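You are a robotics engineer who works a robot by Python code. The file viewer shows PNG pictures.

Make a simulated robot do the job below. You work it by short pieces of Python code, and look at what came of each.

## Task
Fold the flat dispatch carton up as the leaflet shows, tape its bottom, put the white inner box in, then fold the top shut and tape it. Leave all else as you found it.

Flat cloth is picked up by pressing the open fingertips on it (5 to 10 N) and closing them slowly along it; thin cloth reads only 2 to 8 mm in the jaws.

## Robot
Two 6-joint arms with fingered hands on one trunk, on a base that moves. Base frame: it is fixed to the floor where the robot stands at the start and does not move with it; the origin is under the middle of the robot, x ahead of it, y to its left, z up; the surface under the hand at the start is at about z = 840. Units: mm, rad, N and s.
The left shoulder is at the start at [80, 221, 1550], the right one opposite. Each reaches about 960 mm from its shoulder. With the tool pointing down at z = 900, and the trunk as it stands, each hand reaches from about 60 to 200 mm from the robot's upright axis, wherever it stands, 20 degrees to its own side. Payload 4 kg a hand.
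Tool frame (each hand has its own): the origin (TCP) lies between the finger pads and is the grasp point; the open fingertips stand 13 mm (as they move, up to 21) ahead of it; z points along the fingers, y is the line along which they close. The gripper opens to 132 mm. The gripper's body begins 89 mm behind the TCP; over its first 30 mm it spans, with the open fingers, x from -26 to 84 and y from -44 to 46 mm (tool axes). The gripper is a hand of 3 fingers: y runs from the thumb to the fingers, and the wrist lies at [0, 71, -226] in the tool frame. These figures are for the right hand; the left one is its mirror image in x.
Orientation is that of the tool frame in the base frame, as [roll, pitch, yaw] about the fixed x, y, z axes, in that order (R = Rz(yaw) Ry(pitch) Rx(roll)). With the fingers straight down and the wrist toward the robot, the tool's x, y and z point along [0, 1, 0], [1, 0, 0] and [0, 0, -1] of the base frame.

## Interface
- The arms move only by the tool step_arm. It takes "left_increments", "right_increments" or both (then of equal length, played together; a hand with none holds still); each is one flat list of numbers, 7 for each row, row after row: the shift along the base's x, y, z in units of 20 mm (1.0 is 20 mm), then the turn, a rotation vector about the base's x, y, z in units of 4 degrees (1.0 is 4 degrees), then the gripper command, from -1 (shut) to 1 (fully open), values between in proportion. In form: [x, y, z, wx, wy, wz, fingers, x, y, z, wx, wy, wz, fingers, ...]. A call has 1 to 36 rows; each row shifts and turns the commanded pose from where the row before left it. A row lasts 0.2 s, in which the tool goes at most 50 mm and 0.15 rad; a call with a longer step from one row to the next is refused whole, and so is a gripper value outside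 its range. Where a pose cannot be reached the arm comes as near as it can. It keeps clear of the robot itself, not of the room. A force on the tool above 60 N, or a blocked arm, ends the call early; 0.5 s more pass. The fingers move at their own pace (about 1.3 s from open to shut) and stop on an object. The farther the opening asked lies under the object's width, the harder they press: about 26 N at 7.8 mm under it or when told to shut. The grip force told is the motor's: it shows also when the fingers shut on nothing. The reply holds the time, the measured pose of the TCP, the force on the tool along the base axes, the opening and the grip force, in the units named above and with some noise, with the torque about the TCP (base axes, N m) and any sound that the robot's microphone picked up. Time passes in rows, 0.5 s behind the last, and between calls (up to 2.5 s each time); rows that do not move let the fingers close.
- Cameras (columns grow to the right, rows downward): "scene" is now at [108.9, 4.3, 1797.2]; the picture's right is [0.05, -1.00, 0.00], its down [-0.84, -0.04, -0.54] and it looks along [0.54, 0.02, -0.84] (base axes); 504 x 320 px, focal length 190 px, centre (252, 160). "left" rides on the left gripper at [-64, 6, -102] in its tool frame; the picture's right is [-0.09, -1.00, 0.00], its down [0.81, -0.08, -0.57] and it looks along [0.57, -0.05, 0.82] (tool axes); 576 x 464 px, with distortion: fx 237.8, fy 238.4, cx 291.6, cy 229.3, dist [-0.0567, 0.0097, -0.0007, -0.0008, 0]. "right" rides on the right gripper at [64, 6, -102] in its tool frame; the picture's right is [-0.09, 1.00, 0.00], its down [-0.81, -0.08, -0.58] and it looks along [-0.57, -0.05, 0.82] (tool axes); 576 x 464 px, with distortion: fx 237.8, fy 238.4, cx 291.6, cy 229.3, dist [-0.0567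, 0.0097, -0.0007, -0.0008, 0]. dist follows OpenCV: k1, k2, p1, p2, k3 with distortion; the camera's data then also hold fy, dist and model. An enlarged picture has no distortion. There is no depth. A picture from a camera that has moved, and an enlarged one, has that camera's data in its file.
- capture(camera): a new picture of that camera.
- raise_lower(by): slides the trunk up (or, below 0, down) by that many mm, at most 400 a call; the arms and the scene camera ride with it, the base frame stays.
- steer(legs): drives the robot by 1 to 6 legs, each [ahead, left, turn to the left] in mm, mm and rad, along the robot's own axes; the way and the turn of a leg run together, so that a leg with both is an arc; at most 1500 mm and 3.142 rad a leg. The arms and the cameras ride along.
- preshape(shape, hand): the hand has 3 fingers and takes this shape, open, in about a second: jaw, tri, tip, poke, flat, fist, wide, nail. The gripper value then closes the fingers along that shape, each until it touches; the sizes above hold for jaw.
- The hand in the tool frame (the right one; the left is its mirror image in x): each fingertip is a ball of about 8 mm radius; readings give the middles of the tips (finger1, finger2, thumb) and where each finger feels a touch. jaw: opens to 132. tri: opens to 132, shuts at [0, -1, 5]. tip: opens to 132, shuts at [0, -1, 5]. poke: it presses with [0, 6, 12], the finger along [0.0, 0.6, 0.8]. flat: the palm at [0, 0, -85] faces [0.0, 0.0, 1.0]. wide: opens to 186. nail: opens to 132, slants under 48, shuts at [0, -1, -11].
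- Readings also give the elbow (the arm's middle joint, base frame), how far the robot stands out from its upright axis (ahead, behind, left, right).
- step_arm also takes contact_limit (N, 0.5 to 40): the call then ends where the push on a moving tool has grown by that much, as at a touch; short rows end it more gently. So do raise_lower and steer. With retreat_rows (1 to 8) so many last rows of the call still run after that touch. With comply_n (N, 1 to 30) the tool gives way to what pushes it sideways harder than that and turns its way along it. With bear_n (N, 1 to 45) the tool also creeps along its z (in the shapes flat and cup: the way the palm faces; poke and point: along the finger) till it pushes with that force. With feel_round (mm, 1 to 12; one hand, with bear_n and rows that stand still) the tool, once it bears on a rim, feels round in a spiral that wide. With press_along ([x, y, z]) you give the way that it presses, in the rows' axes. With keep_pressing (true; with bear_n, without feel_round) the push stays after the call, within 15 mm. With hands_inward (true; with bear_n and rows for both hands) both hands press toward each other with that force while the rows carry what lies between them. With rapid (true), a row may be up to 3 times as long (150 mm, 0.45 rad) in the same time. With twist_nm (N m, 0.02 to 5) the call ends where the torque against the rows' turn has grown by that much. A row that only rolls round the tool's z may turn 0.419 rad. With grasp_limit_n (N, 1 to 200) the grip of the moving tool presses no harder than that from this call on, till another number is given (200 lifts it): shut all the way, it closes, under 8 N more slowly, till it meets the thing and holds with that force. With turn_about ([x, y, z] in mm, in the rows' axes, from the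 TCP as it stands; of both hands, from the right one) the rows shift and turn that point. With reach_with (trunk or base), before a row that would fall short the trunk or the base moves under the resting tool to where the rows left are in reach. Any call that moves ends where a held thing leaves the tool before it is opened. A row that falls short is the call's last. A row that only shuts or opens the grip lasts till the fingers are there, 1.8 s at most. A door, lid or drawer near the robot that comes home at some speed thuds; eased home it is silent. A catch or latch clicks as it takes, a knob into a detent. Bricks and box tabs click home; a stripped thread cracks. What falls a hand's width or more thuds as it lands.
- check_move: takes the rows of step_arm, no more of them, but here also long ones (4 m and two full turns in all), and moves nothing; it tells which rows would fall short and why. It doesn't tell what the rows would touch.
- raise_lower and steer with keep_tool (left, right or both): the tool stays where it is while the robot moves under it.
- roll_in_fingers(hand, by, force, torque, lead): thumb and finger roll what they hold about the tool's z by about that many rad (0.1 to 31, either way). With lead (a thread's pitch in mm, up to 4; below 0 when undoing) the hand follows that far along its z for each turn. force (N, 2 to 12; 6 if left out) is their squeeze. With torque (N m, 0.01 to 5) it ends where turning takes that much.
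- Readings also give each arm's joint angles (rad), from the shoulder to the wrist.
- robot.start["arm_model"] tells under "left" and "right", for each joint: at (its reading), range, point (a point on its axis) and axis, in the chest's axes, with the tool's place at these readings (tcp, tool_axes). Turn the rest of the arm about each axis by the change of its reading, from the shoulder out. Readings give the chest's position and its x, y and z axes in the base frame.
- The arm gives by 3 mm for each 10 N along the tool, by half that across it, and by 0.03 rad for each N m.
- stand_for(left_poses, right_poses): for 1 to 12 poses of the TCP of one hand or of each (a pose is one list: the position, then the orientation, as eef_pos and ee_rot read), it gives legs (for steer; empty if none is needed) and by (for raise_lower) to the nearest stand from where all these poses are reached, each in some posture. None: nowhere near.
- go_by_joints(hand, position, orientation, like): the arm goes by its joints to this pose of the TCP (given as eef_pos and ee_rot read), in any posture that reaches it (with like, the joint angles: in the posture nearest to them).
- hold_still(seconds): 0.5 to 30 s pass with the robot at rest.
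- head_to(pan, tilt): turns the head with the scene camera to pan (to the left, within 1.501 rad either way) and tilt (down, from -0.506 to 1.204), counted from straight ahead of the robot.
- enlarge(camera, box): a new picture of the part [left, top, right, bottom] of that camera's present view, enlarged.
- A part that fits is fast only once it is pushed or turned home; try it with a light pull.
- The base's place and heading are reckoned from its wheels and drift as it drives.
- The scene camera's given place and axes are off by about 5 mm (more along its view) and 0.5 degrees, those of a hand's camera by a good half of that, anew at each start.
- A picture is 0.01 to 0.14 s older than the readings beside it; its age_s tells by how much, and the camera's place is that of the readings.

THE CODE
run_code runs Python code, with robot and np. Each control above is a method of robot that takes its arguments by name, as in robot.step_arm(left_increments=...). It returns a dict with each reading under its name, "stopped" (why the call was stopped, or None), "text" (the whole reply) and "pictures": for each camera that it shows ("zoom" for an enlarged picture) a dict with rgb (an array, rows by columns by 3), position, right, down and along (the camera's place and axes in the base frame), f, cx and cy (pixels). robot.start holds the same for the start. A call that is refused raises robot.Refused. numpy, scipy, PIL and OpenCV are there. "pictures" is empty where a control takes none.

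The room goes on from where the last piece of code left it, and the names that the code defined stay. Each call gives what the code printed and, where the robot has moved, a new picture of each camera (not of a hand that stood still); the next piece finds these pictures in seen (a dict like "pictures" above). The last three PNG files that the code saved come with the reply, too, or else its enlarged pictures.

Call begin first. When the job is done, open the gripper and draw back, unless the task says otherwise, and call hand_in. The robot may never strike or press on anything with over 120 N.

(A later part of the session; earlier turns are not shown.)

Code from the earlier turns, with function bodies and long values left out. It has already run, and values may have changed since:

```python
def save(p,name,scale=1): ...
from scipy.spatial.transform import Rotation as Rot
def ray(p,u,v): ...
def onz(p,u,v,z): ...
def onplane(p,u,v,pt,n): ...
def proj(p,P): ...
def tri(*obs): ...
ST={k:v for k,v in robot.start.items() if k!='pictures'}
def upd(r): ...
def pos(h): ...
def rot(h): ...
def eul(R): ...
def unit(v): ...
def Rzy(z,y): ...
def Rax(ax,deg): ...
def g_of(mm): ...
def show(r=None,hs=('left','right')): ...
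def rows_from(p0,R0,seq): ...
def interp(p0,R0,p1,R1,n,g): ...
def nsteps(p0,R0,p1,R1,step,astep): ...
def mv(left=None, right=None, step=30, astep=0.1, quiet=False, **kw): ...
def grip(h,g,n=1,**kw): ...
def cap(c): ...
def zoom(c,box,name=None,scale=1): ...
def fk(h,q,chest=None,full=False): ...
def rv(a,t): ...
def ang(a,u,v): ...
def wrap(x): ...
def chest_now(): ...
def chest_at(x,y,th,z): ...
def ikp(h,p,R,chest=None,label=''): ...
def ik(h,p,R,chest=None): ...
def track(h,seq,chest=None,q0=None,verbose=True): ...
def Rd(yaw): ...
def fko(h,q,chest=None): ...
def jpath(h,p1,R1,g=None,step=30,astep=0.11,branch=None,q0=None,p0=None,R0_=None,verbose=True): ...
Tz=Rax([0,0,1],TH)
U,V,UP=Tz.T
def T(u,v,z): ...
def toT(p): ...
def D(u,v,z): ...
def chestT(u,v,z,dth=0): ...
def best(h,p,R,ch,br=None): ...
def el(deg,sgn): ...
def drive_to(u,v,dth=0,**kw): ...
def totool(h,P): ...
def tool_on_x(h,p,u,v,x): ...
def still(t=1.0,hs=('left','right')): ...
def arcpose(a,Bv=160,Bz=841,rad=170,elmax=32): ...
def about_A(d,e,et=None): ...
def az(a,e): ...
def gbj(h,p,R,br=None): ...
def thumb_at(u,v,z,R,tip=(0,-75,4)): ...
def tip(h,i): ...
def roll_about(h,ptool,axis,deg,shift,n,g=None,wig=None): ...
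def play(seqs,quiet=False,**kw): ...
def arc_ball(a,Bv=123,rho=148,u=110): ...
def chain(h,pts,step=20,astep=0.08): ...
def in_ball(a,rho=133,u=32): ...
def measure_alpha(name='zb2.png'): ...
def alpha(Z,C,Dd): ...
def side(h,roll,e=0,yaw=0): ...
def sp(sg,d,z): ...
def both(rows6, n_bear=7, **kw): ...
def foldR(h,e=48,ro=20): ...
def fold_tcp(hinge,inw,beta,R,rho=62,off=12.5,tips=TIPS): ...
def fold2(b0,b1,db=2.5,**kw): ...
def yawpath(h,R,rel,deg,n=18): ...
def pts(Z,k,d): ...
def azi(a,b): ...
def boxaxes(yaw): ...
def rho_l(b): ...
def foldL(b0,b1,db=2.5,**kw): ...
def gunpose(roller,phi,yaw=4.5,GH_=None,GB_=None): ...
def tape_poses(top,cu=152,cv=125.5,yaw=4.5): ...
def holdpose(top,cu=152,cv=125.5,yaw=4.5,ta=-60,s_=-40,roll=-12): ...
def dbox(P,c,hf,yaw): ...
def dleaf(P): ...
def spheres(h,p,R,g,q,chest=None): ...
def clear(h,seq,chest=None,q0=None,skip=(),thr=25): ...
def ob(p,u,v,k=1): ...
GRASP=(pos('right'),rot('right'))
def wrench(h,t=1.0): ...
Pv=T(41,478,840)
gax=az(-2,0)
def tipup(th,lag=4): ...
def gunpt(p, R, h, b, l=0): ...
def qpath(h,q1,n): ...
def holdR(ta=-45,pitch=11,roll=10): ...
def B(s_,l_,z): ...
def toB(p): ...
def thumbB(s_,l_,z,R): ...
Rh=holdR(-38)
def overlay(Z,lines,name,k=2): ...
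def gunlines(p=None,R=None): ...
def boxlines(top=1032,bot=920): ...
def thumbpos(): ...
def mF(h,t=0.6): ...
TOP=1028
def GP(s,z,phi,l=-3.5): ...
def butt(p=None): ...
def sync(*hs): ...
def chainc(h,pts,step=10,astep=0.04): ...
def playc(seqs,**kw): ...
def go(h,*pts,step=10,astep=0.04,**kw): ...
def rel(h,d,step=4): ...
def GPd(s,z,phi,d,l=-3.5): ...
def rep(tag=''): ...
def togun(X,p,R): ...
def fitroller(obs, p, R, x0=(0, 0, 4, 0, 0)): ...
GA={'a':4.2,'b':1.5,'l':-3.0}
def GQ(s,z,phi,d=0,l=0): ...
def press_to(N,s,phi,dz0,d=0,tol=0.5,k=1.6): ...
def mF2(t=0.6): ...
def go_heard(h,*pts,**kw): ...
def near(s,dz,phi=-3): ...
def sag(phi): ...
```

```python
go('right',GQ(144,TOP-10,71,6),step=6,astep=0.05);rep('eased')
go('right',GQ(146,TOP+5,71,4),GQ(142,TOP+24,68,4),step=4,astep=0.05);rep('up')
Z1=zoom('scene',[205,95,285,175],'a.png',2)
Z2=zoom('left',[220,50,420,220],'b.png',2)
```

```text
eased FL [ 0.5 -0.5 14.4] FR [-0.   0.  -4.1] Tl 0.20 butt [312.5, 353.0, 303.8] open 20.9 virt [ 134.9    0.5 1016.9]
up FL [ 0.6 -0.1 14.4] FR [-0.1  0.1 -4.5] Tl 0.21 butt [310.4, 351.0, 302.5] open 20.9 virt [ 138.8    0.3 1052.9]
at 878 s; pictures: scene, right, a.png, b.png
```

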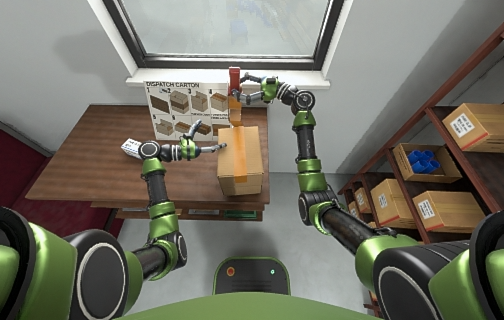

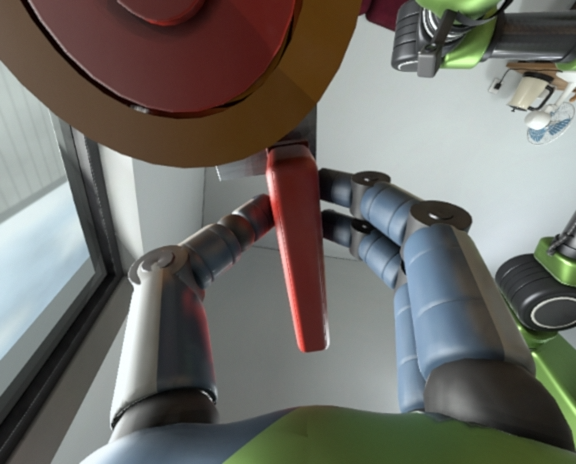

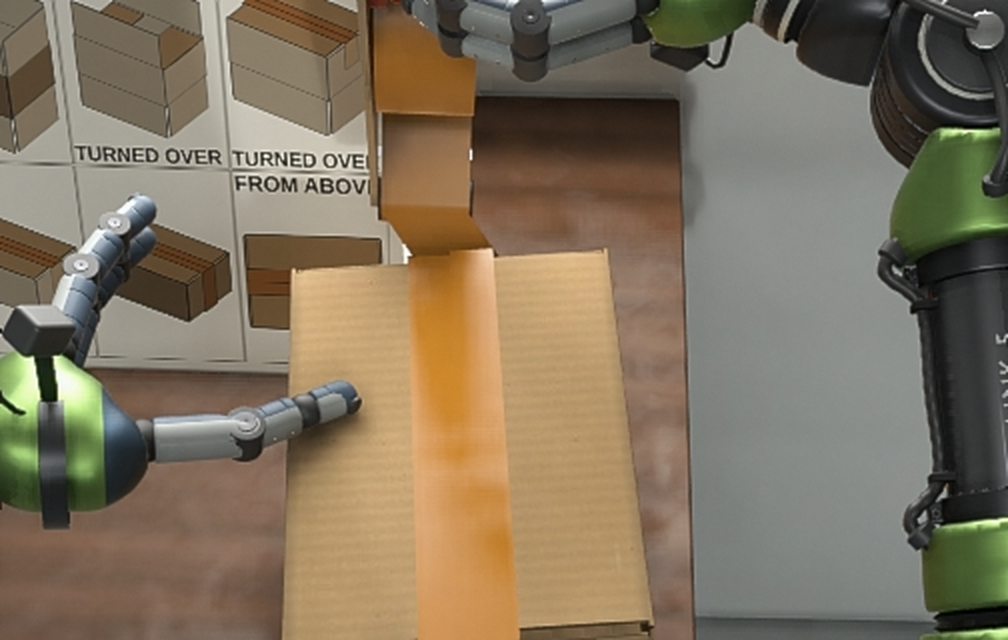

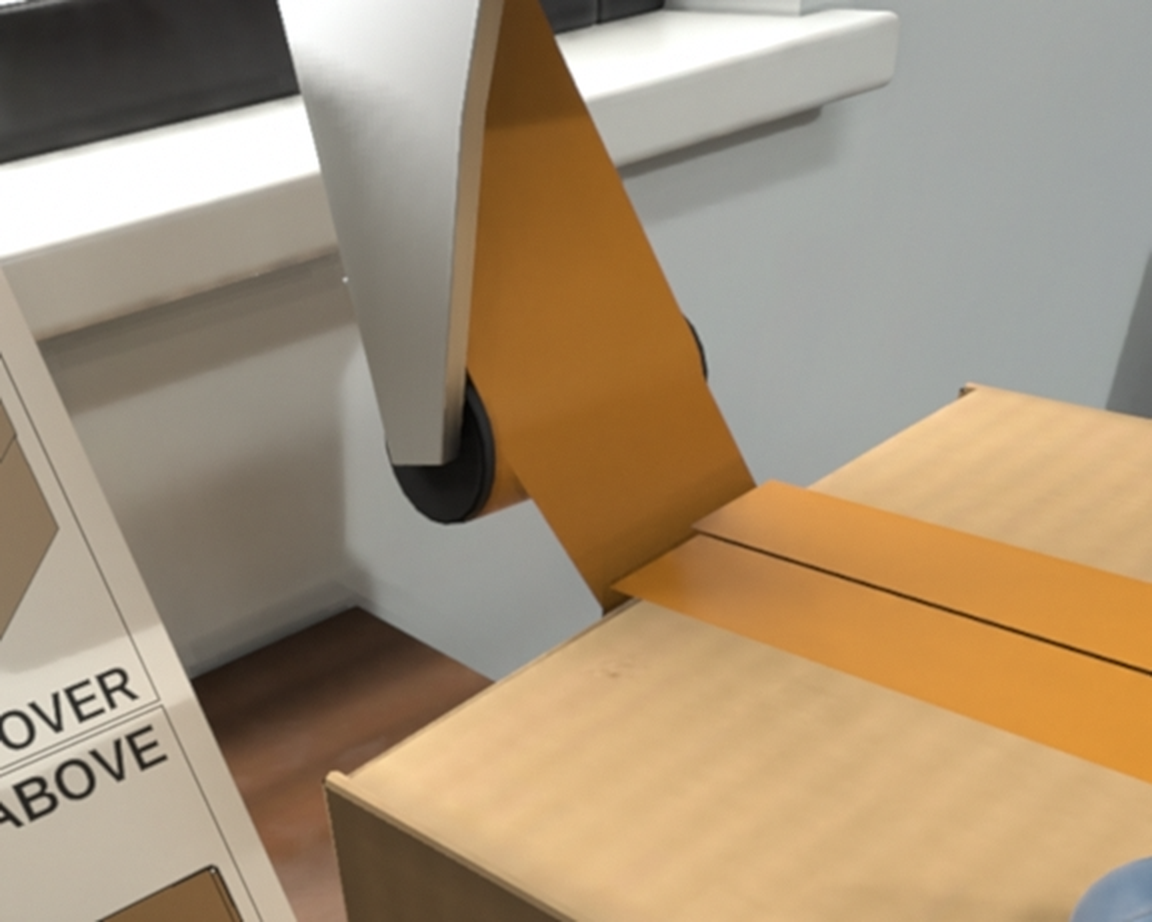

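```python
GA.update(a=4.0,b=1.5,l=-4.0)
go('right',GQ(128,TOP+26,60,sag(60)),GQ(113,TOP+22,55,sag(55)),step=4,astep=0.04);rep('over')
d=0
while d<9:
    go('right',GQ(112,TOP+16,55,d),step=3,astep=0.03);FL,FR=mF2(0.6);print(d,FR)
    if FR[2]+4.1>5.6:break
    d+=1.5
rep()
Z1=zoom('scene',[205,105,285,185],'a.png',2)
Z2=zoom('left',[260,60,440,210],'b.png',2)
```

```text
over FL [ 0.3  0.3 14.4] FR [-0.4  0.1 -4. ] Tl 0.27 butt [306.2, 351.0, 297.9] open 20.2 virt [ 113.1   -8.5 1050. ]
0 [-0.4 -0.1 -0.5]
!! ['heard: rip']
1.5 [-0.4  0.3  0.4]
3.0 [-0.   0.2  0.5]
4.5 [0.3 0.4 0.8]
6.0 [0.1 0.3 1.5]
7.5 [-0.1  0.6  3.7]
 FL [ 1.3 -0.1 14.1] FR [-0.1  0.4  4. ] Tl -0.37 butt [322.9, 346.0, 298.9] open 19.6 virt [  83.8   -8.2 1037.7]
at 892 s; pictures: scene, right, a.png, b.png
```

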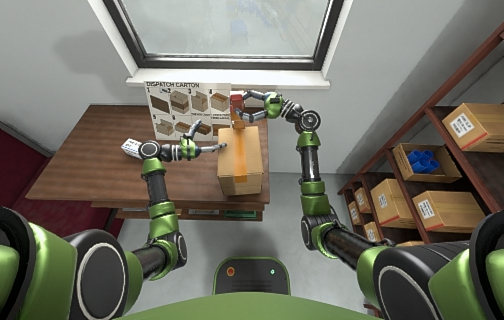

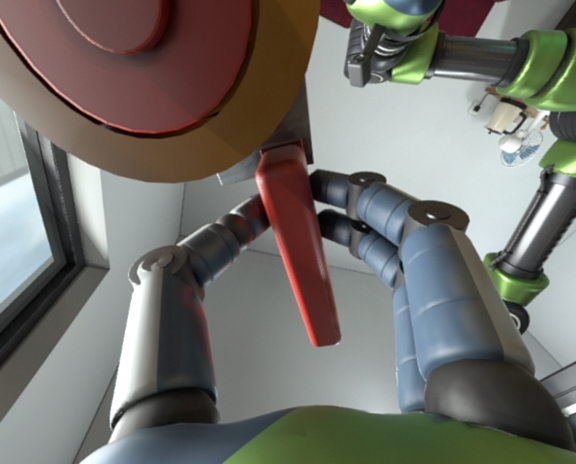

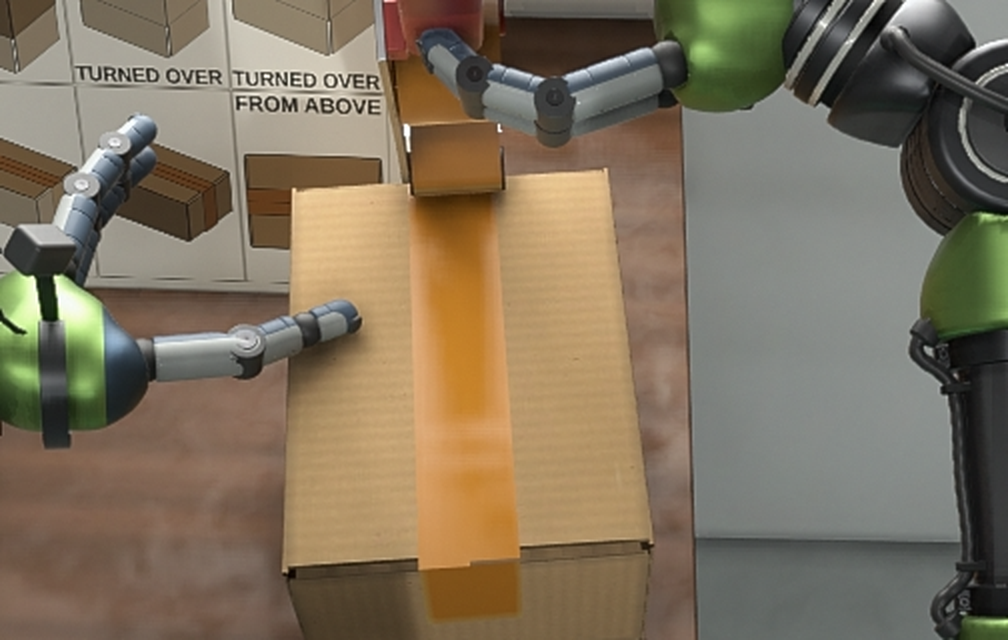

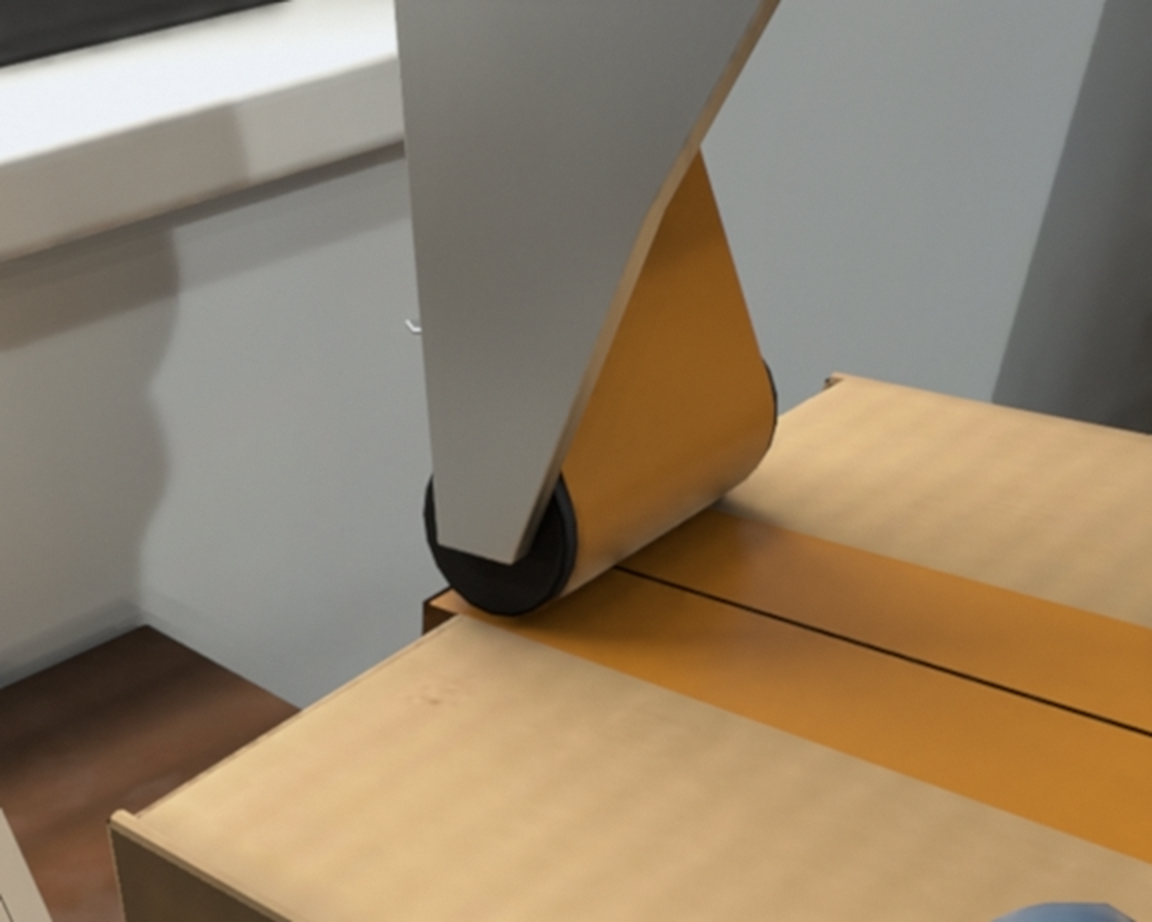

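```python
for s_ in (70,20,-30):
    go('right',GQ(s_,TOP+16,55,6.5),step=4,astep=0.02);rep(s_)
    if s_==20: pass
s=ik('right',*GQ(-106,TOP+16,55,6.5));print([(round(m,2),q.round(2)) for m,q in s])
```

```text
!! ['heard: rip, rip']
70 FL [ 0.6  0.5 14. ] FR [0.9 0.1 1.3] Tl -0.29 butt [322.4, 343.0, 299.0] open 20.0 virt [  42.    -8.1 1035.8]
!! ['heard: rip']
20 FL [ 0.8  0.5 14.4] FR [0.5 0.3 1.3] Tl -0.28 butt [321.1, 344.0, 299.6] open 20.5 virt [  -7.9   -6.5 1036.6]
!! ['heard: rip, rip, rip']
-30 FL [ 0.6  0.1 13.6] FR [ 0.7 -0.1  1. ] Tl -0.29 butt [322.0, 343.0, 300.2] open 19.6 virt [ -55.4   -6.7 1036.2]
[(0.15, array([-0.1, -0.2,  0. ,  2.4, -1.7,  0.9,  0.2])), (0.07, array([-0.1, -0.2,  0. ,  2.4,  1.4, -0.9, -2.9]))]
at 903 s; pictures: scene, right
```

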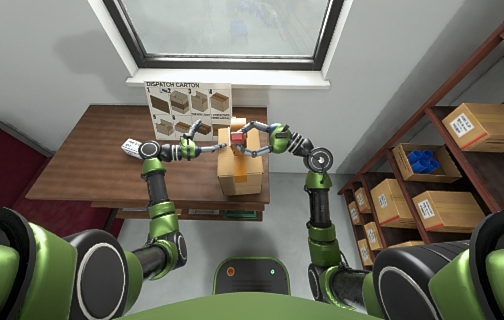

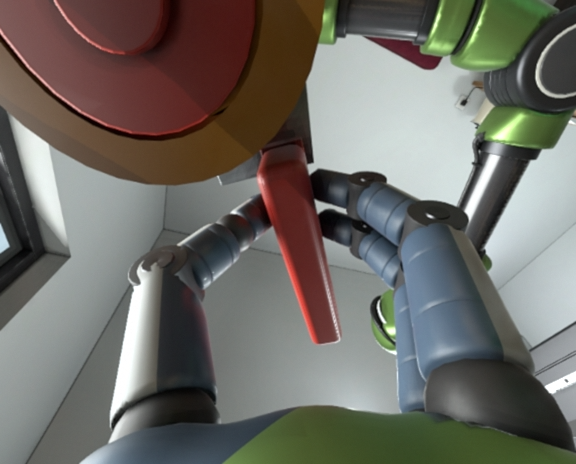

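```python
for s_ in (-70,-110):
    go('right',GQ(s_,TOP+16,55,6.5),step=4,astep=0.02);rep(s_)
playc({'right':chainc('right',[GQ(-110,TOP+20,55,-2),GQ(-110,TOP+30,55,-3)],step=3,astep=0.03),'left':chainc('left',[(thumbB(20,60,1047,Rh),Rh)],step=3)})
rep('lifted')
r=upd(robot.steer(legs=[[-90,0,0]],keep_tool='both'));show(r);print(ST['robot x, y, heading']);sync()
go('left',(thumbB(-10,60,1046,Rh),Rh),(thumbB(-10,60,1036,Rh),Rh),step=6)
for k in range(8):
    FL,FR=mF2();
    if FL[2]>11:break
    rel('left',-UP*1.5)
print(FL,thumbpos())
Z1=zoom('scene',[205,110,285,190],'a.png',2)
```

```text
!! ['heard: rip, rip']
-70 FL [ 0.2  0.3 14.5] FR [ 0.3 -0.   1.4] Tl -0.32 butt [322.1, 343.0, 300.1] open 19.6 virt [ -96.2   -6.2 1036.7]
!! ['heard: rip, rip']
-110 FL [ 0.6  0.3 14.2] FR [0.7 0.  1.2] Tl -0.28 butt [321.8, 343.0, 300.0] open 19.6 virt [-136.8   -7.  1036.2]
lifted FL [ 0.3  0.  -0.1] FR [-0.3  0.3 -3.9] Tl 0.27 butt [304.3, 349.0, 298.8] open 19.4 virt [-107.3   -6.  1059. ]
left p [ 790.7  -90.2 1064.8] z [0.83, -0.53, -0.15] y [0.56, 0.81, 0.21] F [0.2, 0.9, 0.1] T [-0.01, 0.0, 0.03] open 132.0 gf 0.0 q [0.28, 0.38, 0.0, 1.42, 1.34, -1.7, 0.14]
right p [ 557.  -252.8 1230.3] z [-0.15, 0.99, -0.02] y [-0.82, -0.14, -0.56] F [0.1, 0.0, -3.3] T [-0.1, 0.25, 0.01] open 19.6 gf 25.9 q [-0.07, -0.02, 0.0, 2.19, -1.6, 0.88, 0.02]
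right_touch: [[12.2, 8.4, 5.4], [-11.2, 9.2, 4.2], [-0.1, -12.9, 2.9]]
[100.3, -325.9, 0.089]
[-0.2  0.6 11.7] [  -9.9   59.8 1037. ]
at 922 s; pictures: scene, right, left, a.png
```

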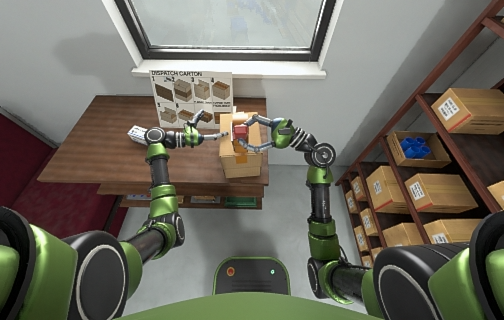

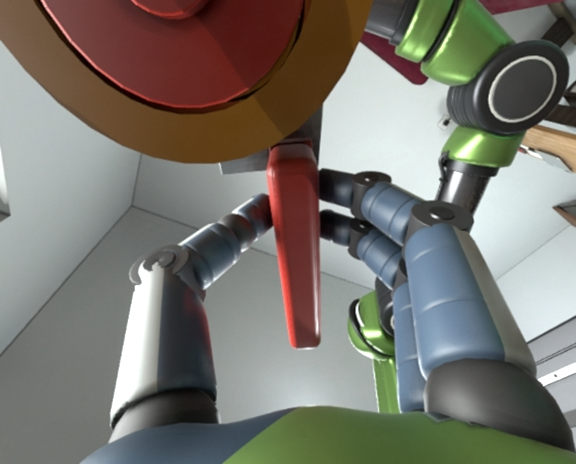

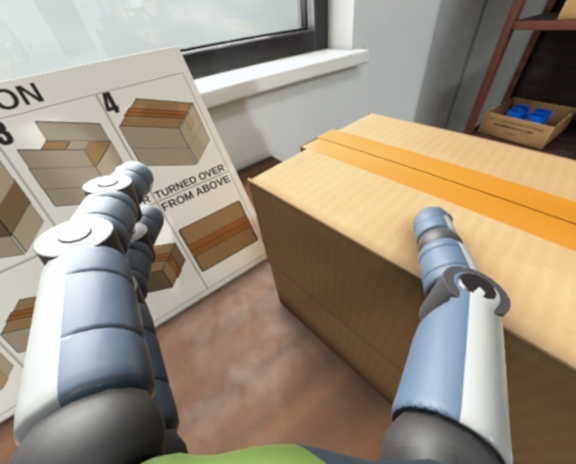

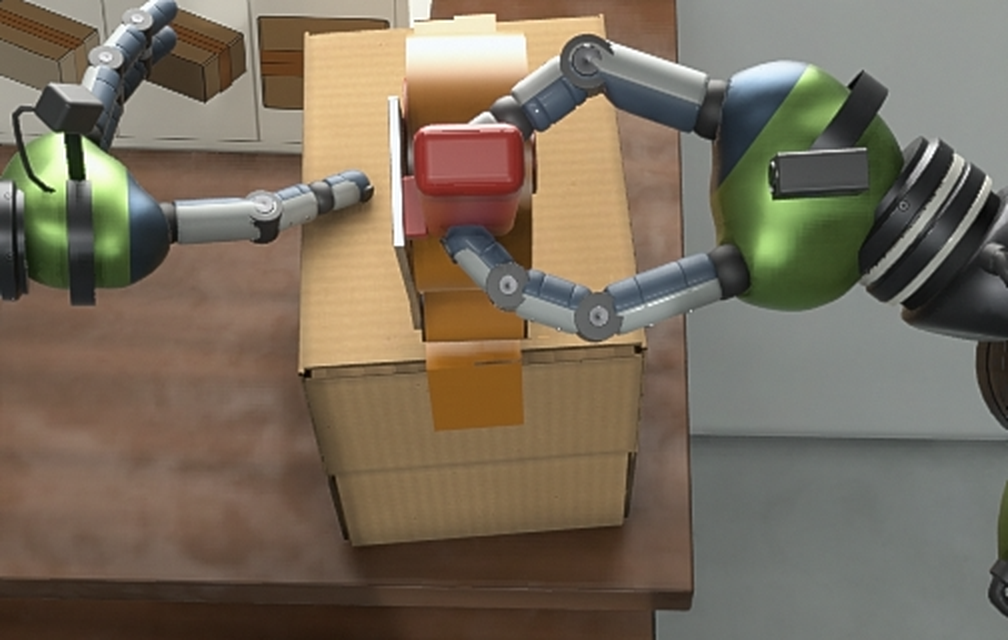

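```python
GA['a']=3.5
seq=chainc('right',[GQ(-130,TOP+33,42,sag(42)),GQ(-146,TOP+26,28,sag(28)),GQ(-155,TOP+10,12,sag(12)),GQ(-155,TOP-6,-5,sag(-3))],step=8,astep=0.035)
playc({'right':seq});rep('round')
def near(s,dz,phi=-5): return GQ(s,TOP+dz,phi,-5)
s_=-148
while s_<-126:
    go('right',near(s_,-8),step=2,astep=0.02);FL,FR=mF2(0.5);print(s_,FL,FR)
    if -FR[0]>5:break
    s_+=2 if -FR[0]<0.8 else (1.5 if -FR[0]<3 else 1.0)
for dz in (-18,-28,-38):
    go('right',near(s_,dz),step=2.5,astep=0.02);FL,FR=mF2(0.6);print(dz,s_,FL,FR)
    while -FR[0]<4.8 and s_<-126:
        s_+=0.8;go('right',near(s_,dz),step=2,astep=0.02);FL,FR=mF2(0.6);print(dz,s_,FL,FR)
rep()
Z1=zoom('scene',[215,150,270,195],'a.png',2)
```

```text
round FL [ 0.8  0.7 12. ] FR [-0.   0.  -4.2] Tl 0.32 butt [299.5, 346.0, 296.3] open 20.5 virt [-155.2   -9.4 1030.8]
-148 [ 0.6  0.6 12.2] [ 0.2  0.1 -4.2]
-146 [ 0.8  0.5 11.8] [ 0.4 -0.1 -3.7]
-144 [ 0.2  0.6 12.2] [-0.1 -0.1 -3.9]
-142 [ 0.5  0.4 12.3] [-0.   0.3 -4.2]
-140 [ 1.   0.7 11.8] [-2.6 -0.6 -4.1]
!! ['heard: rip']
-138.5 [ 1.5  0.6 11.6] [-4.7 -0.4 -3.4]
-137.5 [ 1.6  0.4 11.6] [-5.9 -0.4 -3.6]
!! ['heard: rip']
-18 -137.5 [ 2.3 -0.5 11.5] [-7.  -0.7 -3.3]
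!! (still) ['heard: rip']
-28 -137.5 [ 2.8  0.4 11.9] [-5.5 -0.2 -3.7]
-38 -137.5 [ 2.4  0.4 11.8] [-3.7  0.3 -3.4]
-38 -136.7 [ 2.6  0.4 11.3] [-5.3  0.  -3.9]
 FL [ 2.6  0.3 11.4] FR [-5.7 -0.1 -3.7] Tl 0.34 butt [296.4, 348.0, 294.7] open 20.4 virt [-138.8   -8.8  999.7]
at 945 s; pictures: scene, right, a.png
```

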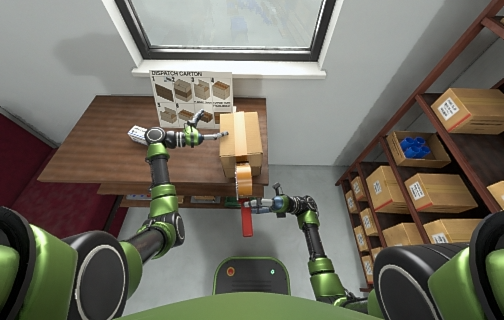

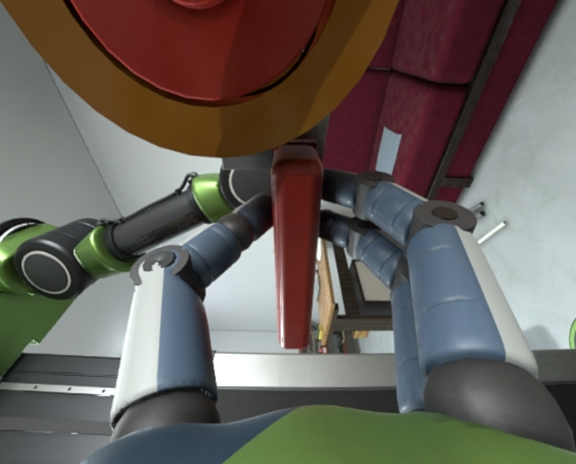

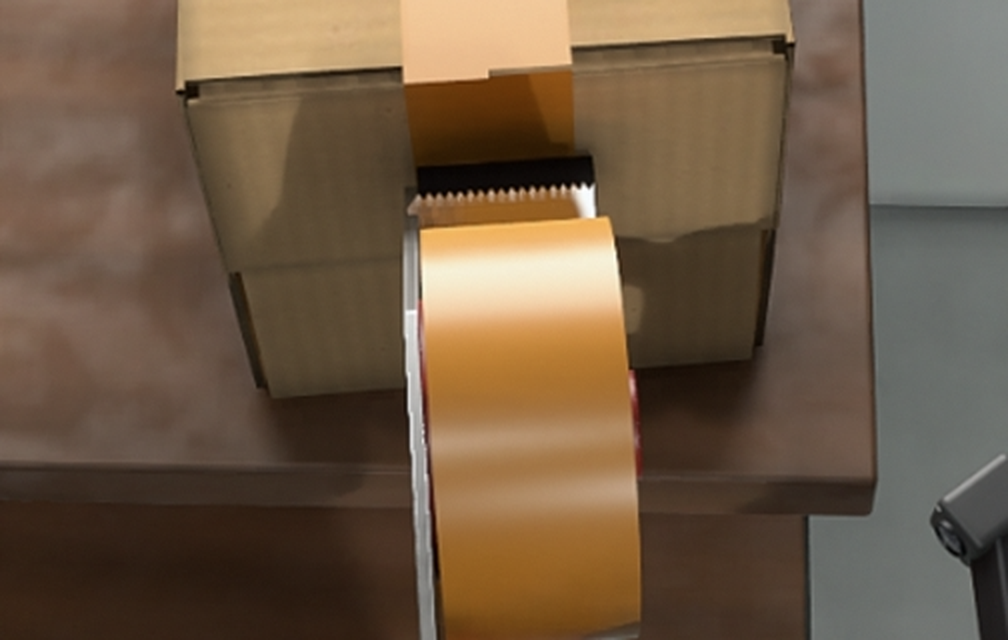

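```python
go('right',near(-144,-38),step=2,astep=0.02)
go('right',*[GQ(s_,TOP-42,phi,sag(phi)) for phi,s_ in ((15,-145),(35,-146),(57,-150))],step=9,astep=0.05);rep('tilted')
GA['a']=3.0+(butt()[0]-301.5)/2.45;print(GA)
for s_,d in ((-146,0),(-142,0),(-140,-1.5),(-140,-3),(-140,-4.5),(-140,-6)):
    hd=go_heard('right',GQ(s_,TOP-44,57,sag(57)+d),step=3,astep=0.03);rep((s_,d))
    if hd:break
```

```text
tilted FL [ 2.6  0.2 12.2] FR [-0.1  0.2 -4. ] Tl 0.19 butt [291.5, 344.0, 292.9] open 20.4 virt [-146.8  -10.1  988. ]
{'a': np.float64(-1.0816326530612246), 'b': 1.5, 'l': -4.0}
(-146, 0) FL [ 2.5 -0.  12.2] FR [ 0.1 -0.2 -4.7] Tl 0.19 butt [290.8, 344.0, 293.3] open 20.4 virt [-130.8   -7.5  992.2]
(-142, 0) FL [ 2.2  0.1 12. ] FR [ 0.3 -0.2 -4.4] Tl 0.26 butt [290.8, 344.0, 293.4] open 20.4 virt [-126.7   -7.8  992.3]
(-140, -1.5) FL [ 3.   0.5 12. ] FR [-1.  -0.  -3.6] Tl 0.42 butt [286.7, 343.0, 292.6] open 20.4 virt [-122.7   -9.2  993. ]
(-140, -3) FL [ 2.5  0.5 12.1] FR [-1.2 -0.1 -4. ] Tl 0.45 butt [284.3, 344.0, 292.1] open 20.4 virt [-117.7   -9.7  995.6]
(-140, -4.5) FL [ 2.5  0.7 12.2] FR [-1.8 -0.4 -4.2] Tl 0.53 butt [281.0, 343.0, 291.3] open 20.5 virt [-113.6   -9.3  998.7]
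!! ['heard: snap']
(-140, -6) FL [ 2.5  0.5 11.8] FR [-2.  -0.3 -3.7] Tl 0.60 butt [278.0, 343.0, 290.8] open 20.4 virt [-108.9   -9.7 1001.7]
at 961 s; pictures: scene, right
```

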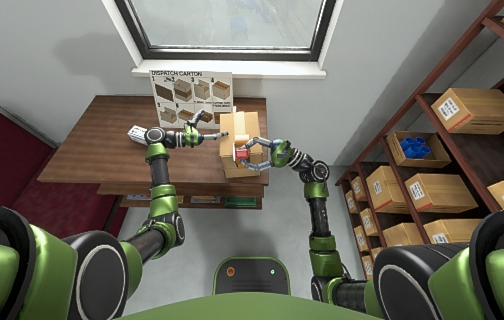

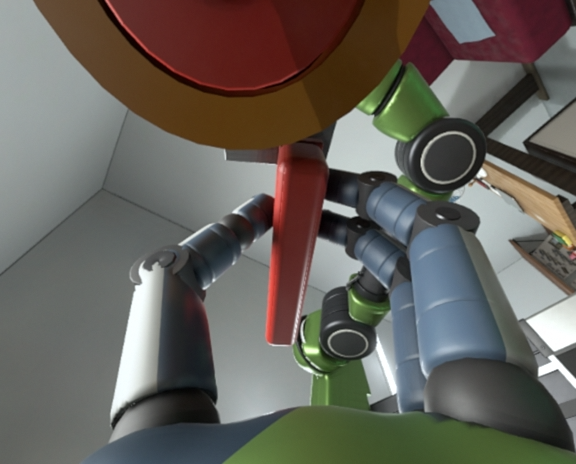

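```python
go('right',GQ(-143,TOP-44,57,sag(57)+1),GQ(-170,TOP-36,60,sag(60)),GQ(-175,TOP+45,78,sag(78)),GQ(-110,TOP+85,84,sag(84),-90),step=12,astep=0.05);rep('away')
go('left',(thumbB(-10,62,1070,Rh),Rh),(thumbB(-40,160,1110,Rh),Rh),step=12)
Z1=zoom('scene',[210,105,280,185],'a.png',2)
print(GRASP,Pv)
```

```text
away FL [ 2.5  0.6 12.4] FR [ 0.1 -0.1 -4.1] Tl 0.14 butt [290.2, 344.0, 294.6] open 20.3 virt [ -97.4 -100.2 1113.2]
(array([623.1, 328.1, 871.5]), array([[ 0.1, -1. , -0. ],
       [-1. , -0.1,  0. ],
       [-0. ,  0. , -1. ]])) [601.2 126.8 840. ]
at 971 s; pictures: scene, right, left, a.png
```

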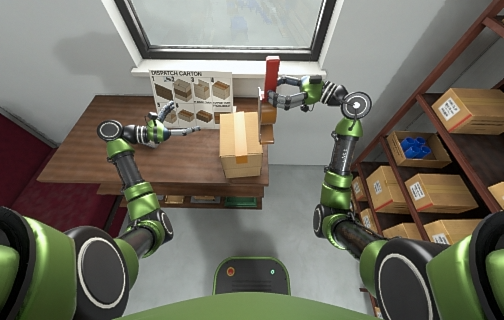

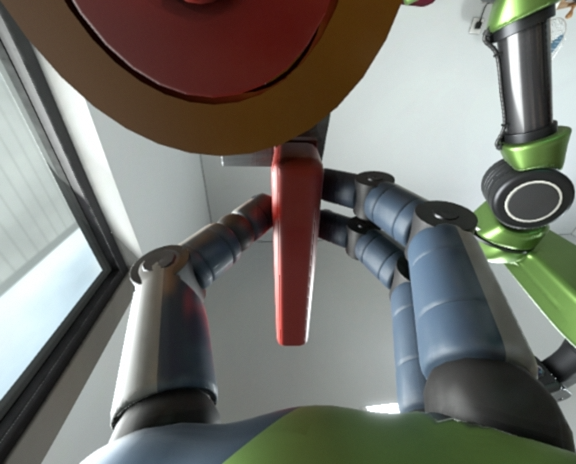

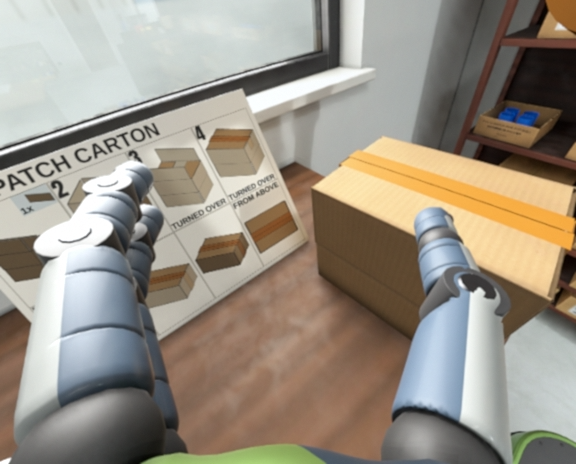

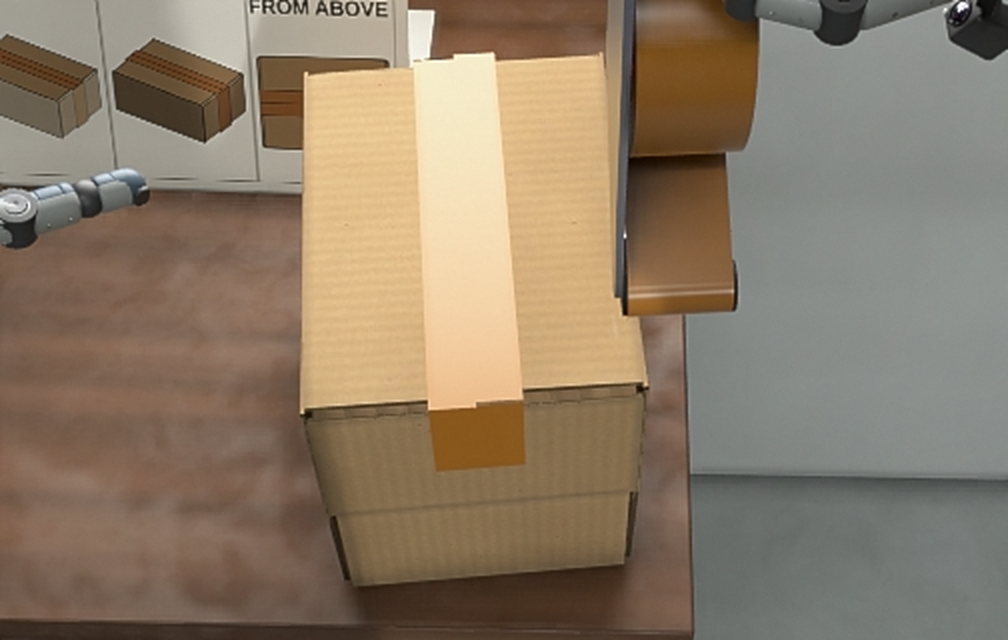

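```python
r=upd(robot.raise_lower(by=168));sync();show(r);print(ST['chest position'])
W2=[0,0.08,0,1.8,-1.5,0.5,-0.05];W1=[-0.2,0.05,0,1.8,-1.5,-0.3,-0.05]
def qn(h,q1,step=25,astep=0.09):
    n=2
    while True:
        s=qpath(h,q1,n);P=[(pos(h),rot(h))]+[x[:2] for x in s]
        if all(np.linalg.norm(a[0]-b[0])<step and np.linalg.norm(Rot.from_matrix(a[1]@b[1].T).as_rotvec())<astep for a,b in zip(P[:-1],P[1:])): return s
        n+=1
sr=qn('right',W2);print(len(sr),[toT(x[0]).round() for x in sr[::4]])
qL=[0.95,-0.04,0,2.15,0.88,-1.7,-0.2]
sl=qn('left',qL,35,0.12);print(len(sl),[toT(x[0]).round() for x in sl[::4]],toT(sl[-1][0]),sl[-1][1].T@Tz)
clear('right',sr);clear('left',sl)
```

```text
left p [ 716.5   -1.1 1292.7] z [0.83, -0.54, -0.16] y [0.56, 0.8, 0.21] F [0.2, -0.2, 1.1] T [-0.03, 0.02, 0.0] open 131.7 gf 0.0 q [0.51, 0.35, 0.0, 1.65, 1.46, -1.96, 0.3]
right p [ 667.7 -328.  1470.2] z [-0.17, 0.99, -0.02] y [-0.98, -0.17, -0.14] F [0.5, -0.4, -3.7] T [-0.03, 0.1, 0.01] open 19.7 gf 26.1 q [0.14, 0.38, 0.0, 2.02, -1.88, 1.2, 0.74]
right_touch: [[12.6, 9.7, 4.6], [-11.9, 8.2, 4.3], [-1.7, -13.3, 3.3]]
[105.8, -325.9, 1577.6]
10 [array([  72.,   24., 1461.]), array([  96.,   37., 1417.]), array([ 123.,   36., 1348.])]
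9 [array([ 137.,  368., 1285.]), array([  84.,  470., 1264.]), array([   1.,  552., 1260.])] [   1.4  552.4 1260.4] [[-0.2  0.8 -0.6]
 [ 0.   0.6  0.8]
 [ 1.   0.1 -0.1]]
right clearance ok
left clearance ok
at 974 s; pictures: scene, right, left
```

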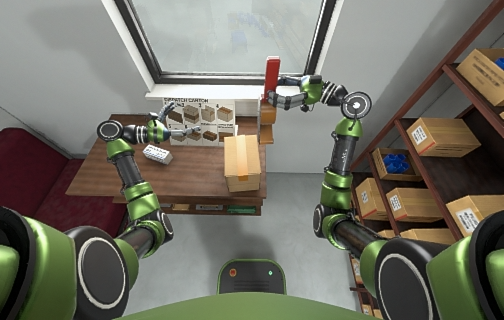

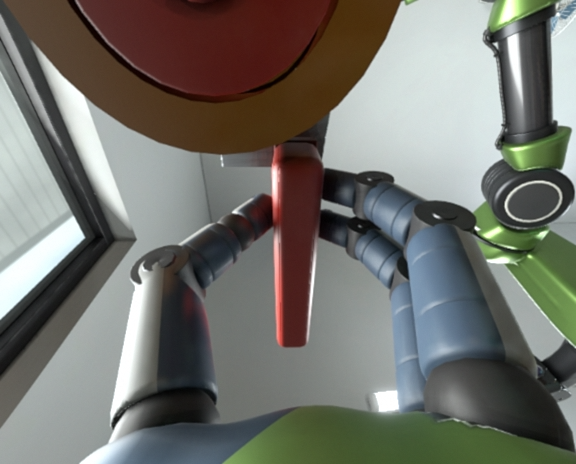

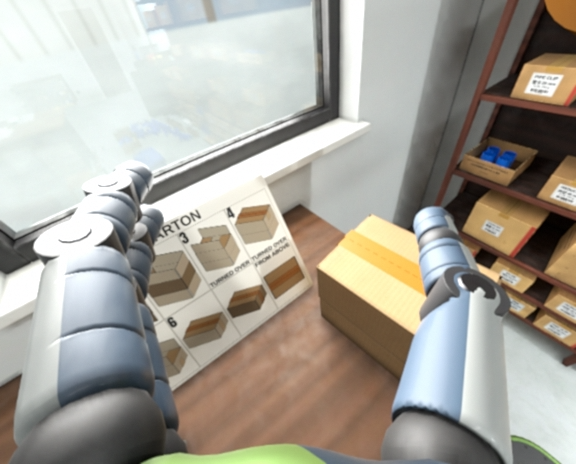

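```python
PP=[tipup(t)[:2] for t in (0,15,30,45,56)]+[(tipup(56)[0]+UP*60,Rax(gax,70)@GRASP[1]),(T(60,600,1130),Rax(gax,88)@GRASP[1])]
print([toT(p).round() for p,R in PP])
res=[]
for br in (1,-1):
  out=[]
  for dth in (-30,-15,0,15,30,45,60):
    for bu in (-450,-380):
        for bv in (150,250,400,550,700,850,1000):
            for cz in (1100,1200,1300,1400,1500,1575):
                ch=chestT(bu,bv,cz,dth);m=9
                for P in PP:
                    mm_,q=best('right',*P,ch,br);m=min(m,mm_,abs(q[5]) if mm_>-9 else 9)
                    if m<0.05:break
                if m>0.05: out.append((round(m,2),dth,bu,bv,cz))
  out.sort(reverse=True);print(br,out[:10])
```

```text
[array([ 80., 677., 872.]), array([ 80., 662., 922.]), array([ 79., 634., 967.]), array([  78.,  596., 1004.]), array([  76.,  562., 1023.]), array([  76.,  562., 1083.]), array([  60.,  600., 1130.])]
1 [(0.09, 30, -450, 1000, 1575)]
-1 [(np.float64(0.55), 0, -450, 400, 1400), (0.52, -15, -380, 400, 1400), (0.52, -15, -450, 550, 1300), (0.5, -30, -380, 550, 1300), (0.49, -30, -450, 550, 1300), (0.48, 0, -450, 400, 1300), (0.47, -15, -380, 550, 1400), (0.47, -15, -380, 400, 1300), (0.47, -15, -450, 400, 1200), (0.46, -30, -380, 400, 1300)]
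at 974 s; pictures: none, as the robot has not moved
```

```python
qL=[1.25,-0.15,0,2.2,0.88,-1.9,-0.2]
sl=qn('left',qL,35,0.12);print(toT(sl[-1][0]),sl[-1][1].T@Tz)
sr=qn('right',W2,20,0.07)
r=playc({'right':sr,'left':sl});show(r)
pW,RW=fko('right',W1);print(toT(pW),RW.T@Tz,'roller',toT(pW+RW@np.array([195,33.5,4])))
for t in (0.25,0.5,0.75):
    p_,R_=fko('right',np.array(W2)*(1-t)+t*np.array(W1));print(toT(p_),'x axis',(R_[:,0]@Tz).round(2),'roller',toT(p_+R_@np.array([195,33.5,4])))
```

```text
[-113.4  588.4 1208.5] [[-0.4  0.7 -0.6]
 [ 0.   0.7  0.7]
 [ 0.9  0.3 -0.3]]
left p [ 434.7  224.  1211. ] z [0.9, 0.34, -0.28] y [-0.03, 0.68, 0.73] F [0.0, 0.4, -0.3] T [0.0, 0.0, 0.02] open 131.7 gf 0.0 q [1.26, -0.15, 0.0, 2.2, 0.89, -1.91, -0.2]
right p [ 726.1 -308.8 1327.5] z [0.26, 0.96, 0.14] y [-0.91, 0.29, -0.29] F [-0.3, 0.7, -4.6] T [-0.01, 0.15, 0.01] open 19.7 gf 26.4 q [0.0, 0.08, 0.0, 1.81, -1.51, 0.5, -0.04]
right_touch: [[12.1, 10.5, 4.0], [-11.3, 7.6, 4.7], [-1.3, -13.4, 3.0]] | left joints allow a turn about the tool's z of: [2.443, -3.316] | right joints allow a turn about the tool's z of: [0.0, -2.793]
[ 188.5   -4.4 1323.2] [[ 0.3  0.1 -1. ]
 [-0.6  0.8 -0.1]
 [ 0.8  0.6  0.3]] roller [ 222.5   40.1 1133.4]
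[ 148.7   29.5 1330. ] x axis [ 0.3  0.  -0.9] roller [ 183.6   57.3 1137.2]
[ 167.    21.1 1330.7] x axis [ 0.3  0.1 -0.9] roller [ 201.3   55.1 1138.8]
[ 180.4    9.6 1328.4] x axis [ 0.3  0.1 -1. ] roller [ 214.4   49.1 1137.5]
at 977 s; pictures: scene, right, left
```

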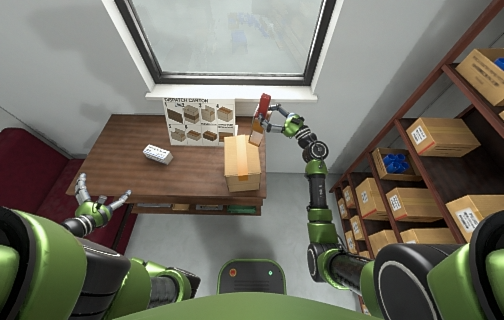

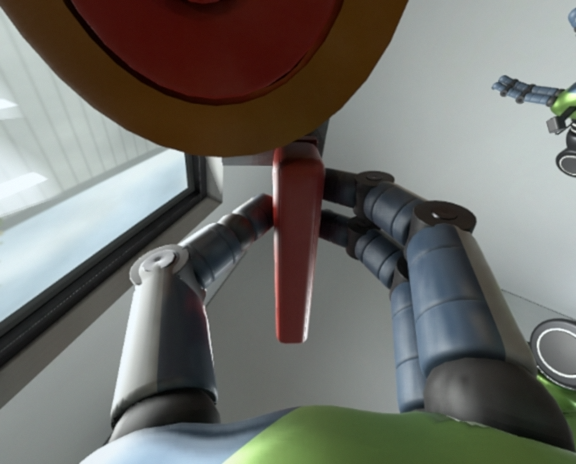

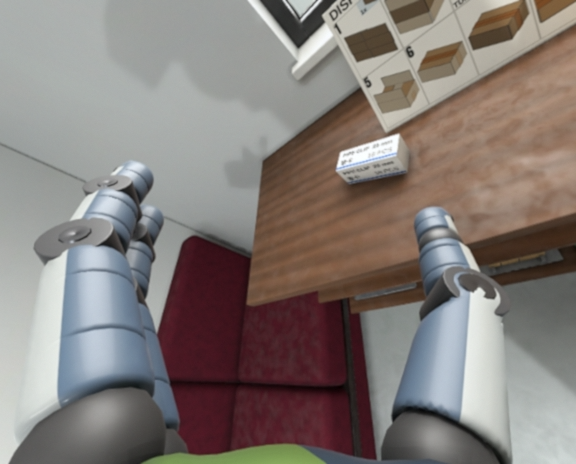

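```python
r=upd(robot.go_by_joints(hand='right',position=[float(x) for x in pW],orientation=eul(RW),like=[float(x) for x in W1]));show(r,('right',));sync()
print(butt())
# plan from new stand
ch=chestT(-450,400,1576,0)
for P in ((T(60,560,1300),Rax(gax,88)@GRASP[1]),(T(60,600,1130+176),Rax(gax,88)@GRASP[1])):
    print(best('right',*P,ch,-1))
ch=chestT(-450,400,1400,0)
for P in PP: print(best('right',*P,ch,-1))
```

```text
right p [ 789.9 -340.8 1322.9] z [0.74, 0.62, 0.25] y [-0.63, 0.78, -0.08] F [0.2, -0.2, -3.5] T [0.0, 0.11, -0.01] open 19.6 gf 26.2 q [-0.2, 0.04, 0.0, 1.81, -1.52, -0.3, -0.04]
right_touch: [[12.3, 10.0, 4.5], [-10.9, 8.3, 4.1], [-1.2, -13.2, 2.3]]
(np.float64(291.1), 339, np.float64(293.6))
(0.6144057125469984, array([-0.4,  0. ,  0. ,  2. ,  0.8, -0.6, -2.3]))
(0.6575948295205571, array([-0.5,  0.1,  0. ,  1.9,  0.6, -0.6, -2.2]))
(0.5914261822560531, array([-0.9,  0.8,  0. ,  0.6, -0.7, -1.2, -2. ]))
(0.7751852744172003, array([-0.9,  0.6,  0. ,  1.2, -0.5, -1.2, -2.1]))
(0.8064233963858032, array([-0.8,  0.4,  0. ,  1.6, -0.2, -1.2, -2.2]))
(0.7779517150149444, array([-0.6,  0.3,  0. ,  1.8, -0. , -1.1, -2.2]))
(0.6759146386120682, array([-0.5,  0.2,  0. ,  1.9,  0.2, -1. , -2.2]))
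(0.6253620360488603, array([-0.4,  0.1,  0. ,  1.9,  0.5, -0.8, -2.2]))
(0.6575948295205571, array([-0.5,  0.1,  0. ,  1.9,  0.6, -0.6, -2.2]))
at 979 s; pictures: scene, right
```

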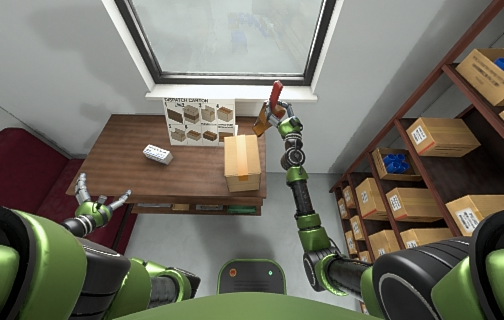

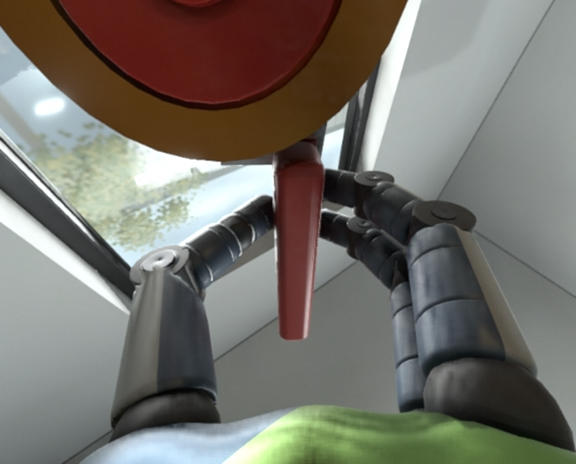

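```python
q1=best('right',T(60,580,1320),Rax(gax,88)@GRASP[1],chestT(-450,400,1576,0),-1)[1]
sr=qn('right',q1,18,0.06)
for p_,R_,g in sr[::3]+[sr[-1]]: print(toT(p_).round(),'x',(R_[:,0]@Tz).round(2),'z',(R_[:,2]@Tz).round(2),'roller',toT(p_+R_@np.array([195,33.5,4])).round())
clear('right',sr)
r=playc({'right':sr});show(r,('right',));print(butt())
```

```text
[ 188.   -0. 1322.] x [ 0.2  0.1 -1. ] z [0.8 0.6 0.2] roller [ 219.   45. 1132.]
[ 188.   15. 1316.] x [ 0.2  0.1 -1. ] z [0.8 0.6 0.2] roller [ 205.   63. 1125.]
[ 184.   36. 1308.] x [ 0.1  0.1 -1. ] z [0.8 0.6 0.1] roller [ 187.   83. 1116.]
[ 176.   62. 1300.] x [ 0.   0.1 -1. ] z [0.8 0.7 0.1] roller [ 163.  107. 1108.]
[ 163.   92. 1294.] x [-0.   0.1 -1. ] z [0.7 0.7 0. ] roller [ 134.  133. 1102.]
[ 143.  126. 1289.] x [-0.1  0.1 -1. ] z [ 0.6  0.8 -0. ] roller [ 102.  159. 1099.]
[ 117.  161. 1290.] x [-0.1  0.  -1. ] z [ 0.5  0.9 -0. ] roller [  68.  184. 1099.]
[  85.  195. 1295.] x [-0.1 -0.  -1. ] z [ 0.3  0.9 -0.1] roller [  34.  207. 1104.]
[  48.  225. 1305.] x [-0.1 -0.  -1. ] z [ 0.2  1.  -0.1] roller [   2.  229. 1112.]
[   8.  251. 1320.] x [-0. -0. -1.] z [ 0.  1. -0.] roller [ -27.  250. 1125.]
[   8.  251. 1320.] x [-0. -0. -1.] z [ 0.  1. -0.] roller [ -27.  250. 1125.]
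right clearance ok
right p [ 586.8 -101.1 1319.4] z [-0.05, 1.0, -0.03] y [-1.0, -0.05, 0.01] F [-0.3, 0.4, -3.7] T [0.03, 0.07, -0.02] open 19.7 gf 26.0 q [-0.48, 0.08, 0.0, 1.97, 0.66, -0.61, -2.16]
right_touch: [[11.8, 10.1, 4.4], [-10.7, 7.7, 4.7], [0.1, -12.2, 3.4]] | right joints allow a turn about the tool's z of: [5.585, -0.175]
(np.float64(294.2), 343, np.float64(295.2))
at 986 s; pictures: scene, right
```

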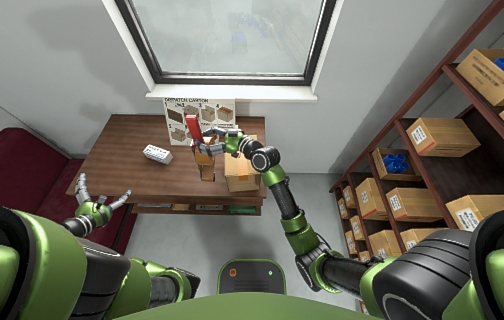

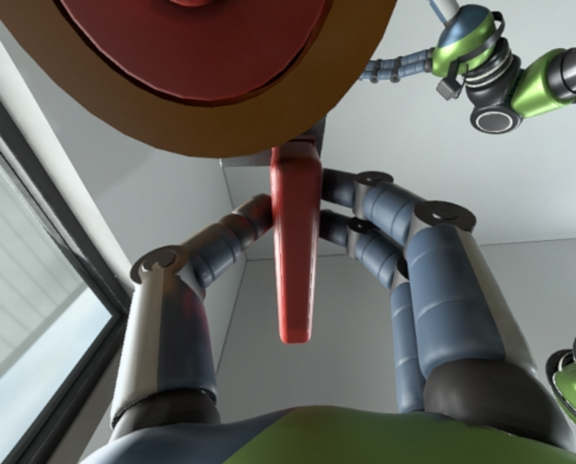

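```python
r=drive_to(-450,400,0)
r=upd(robot.raise_lower(by=-175));sync();print(ST['chest position'],toT(pos('right')),toT(pos('left')))
p=cap('scene');Zs=zoom('scene',[130,90,400,230],'a.png',3)
print(Zs['rgb'].shape)
```

```text
left p [ 455.9  546.5 1209.2] z [0.9, 0.34, -0.28] y [-0.03, 0.68, 0.73] F [0.3, -0.3, -0.6] T [0.0, 0.0, -0.03] open 131.7 gf 0.0 q [1.26, -0.15, 0.0, 2.2, 0.89, -1.91, -0.2]
right p [ 606.5  220.8 1320. ] z [-0.05, 1.0, -0.03] y [-1.0, -0.05, 0.01] F [0.8, -0.2, -4.8] T [0.02, 0.07, -0.01] open 19.7 gf 26.0 q [-0.48, 0.08, 0.0, 1.97, 0.66, -0.61, -2.16]
right_touch: [[11.8, 10.1, 3.6], [-11.2, 8.1, 3.5], [0.3, -12.7, 3.1]]
[120.8, -3.3, 0.088]
[123.3, -2.0, 1401.3] [  55.6  571.9 1147.3] [ -68.3  909.9 1036.2]
(320, 504, 3)
at 992 s; pictures: scene, right, left, a.png
```

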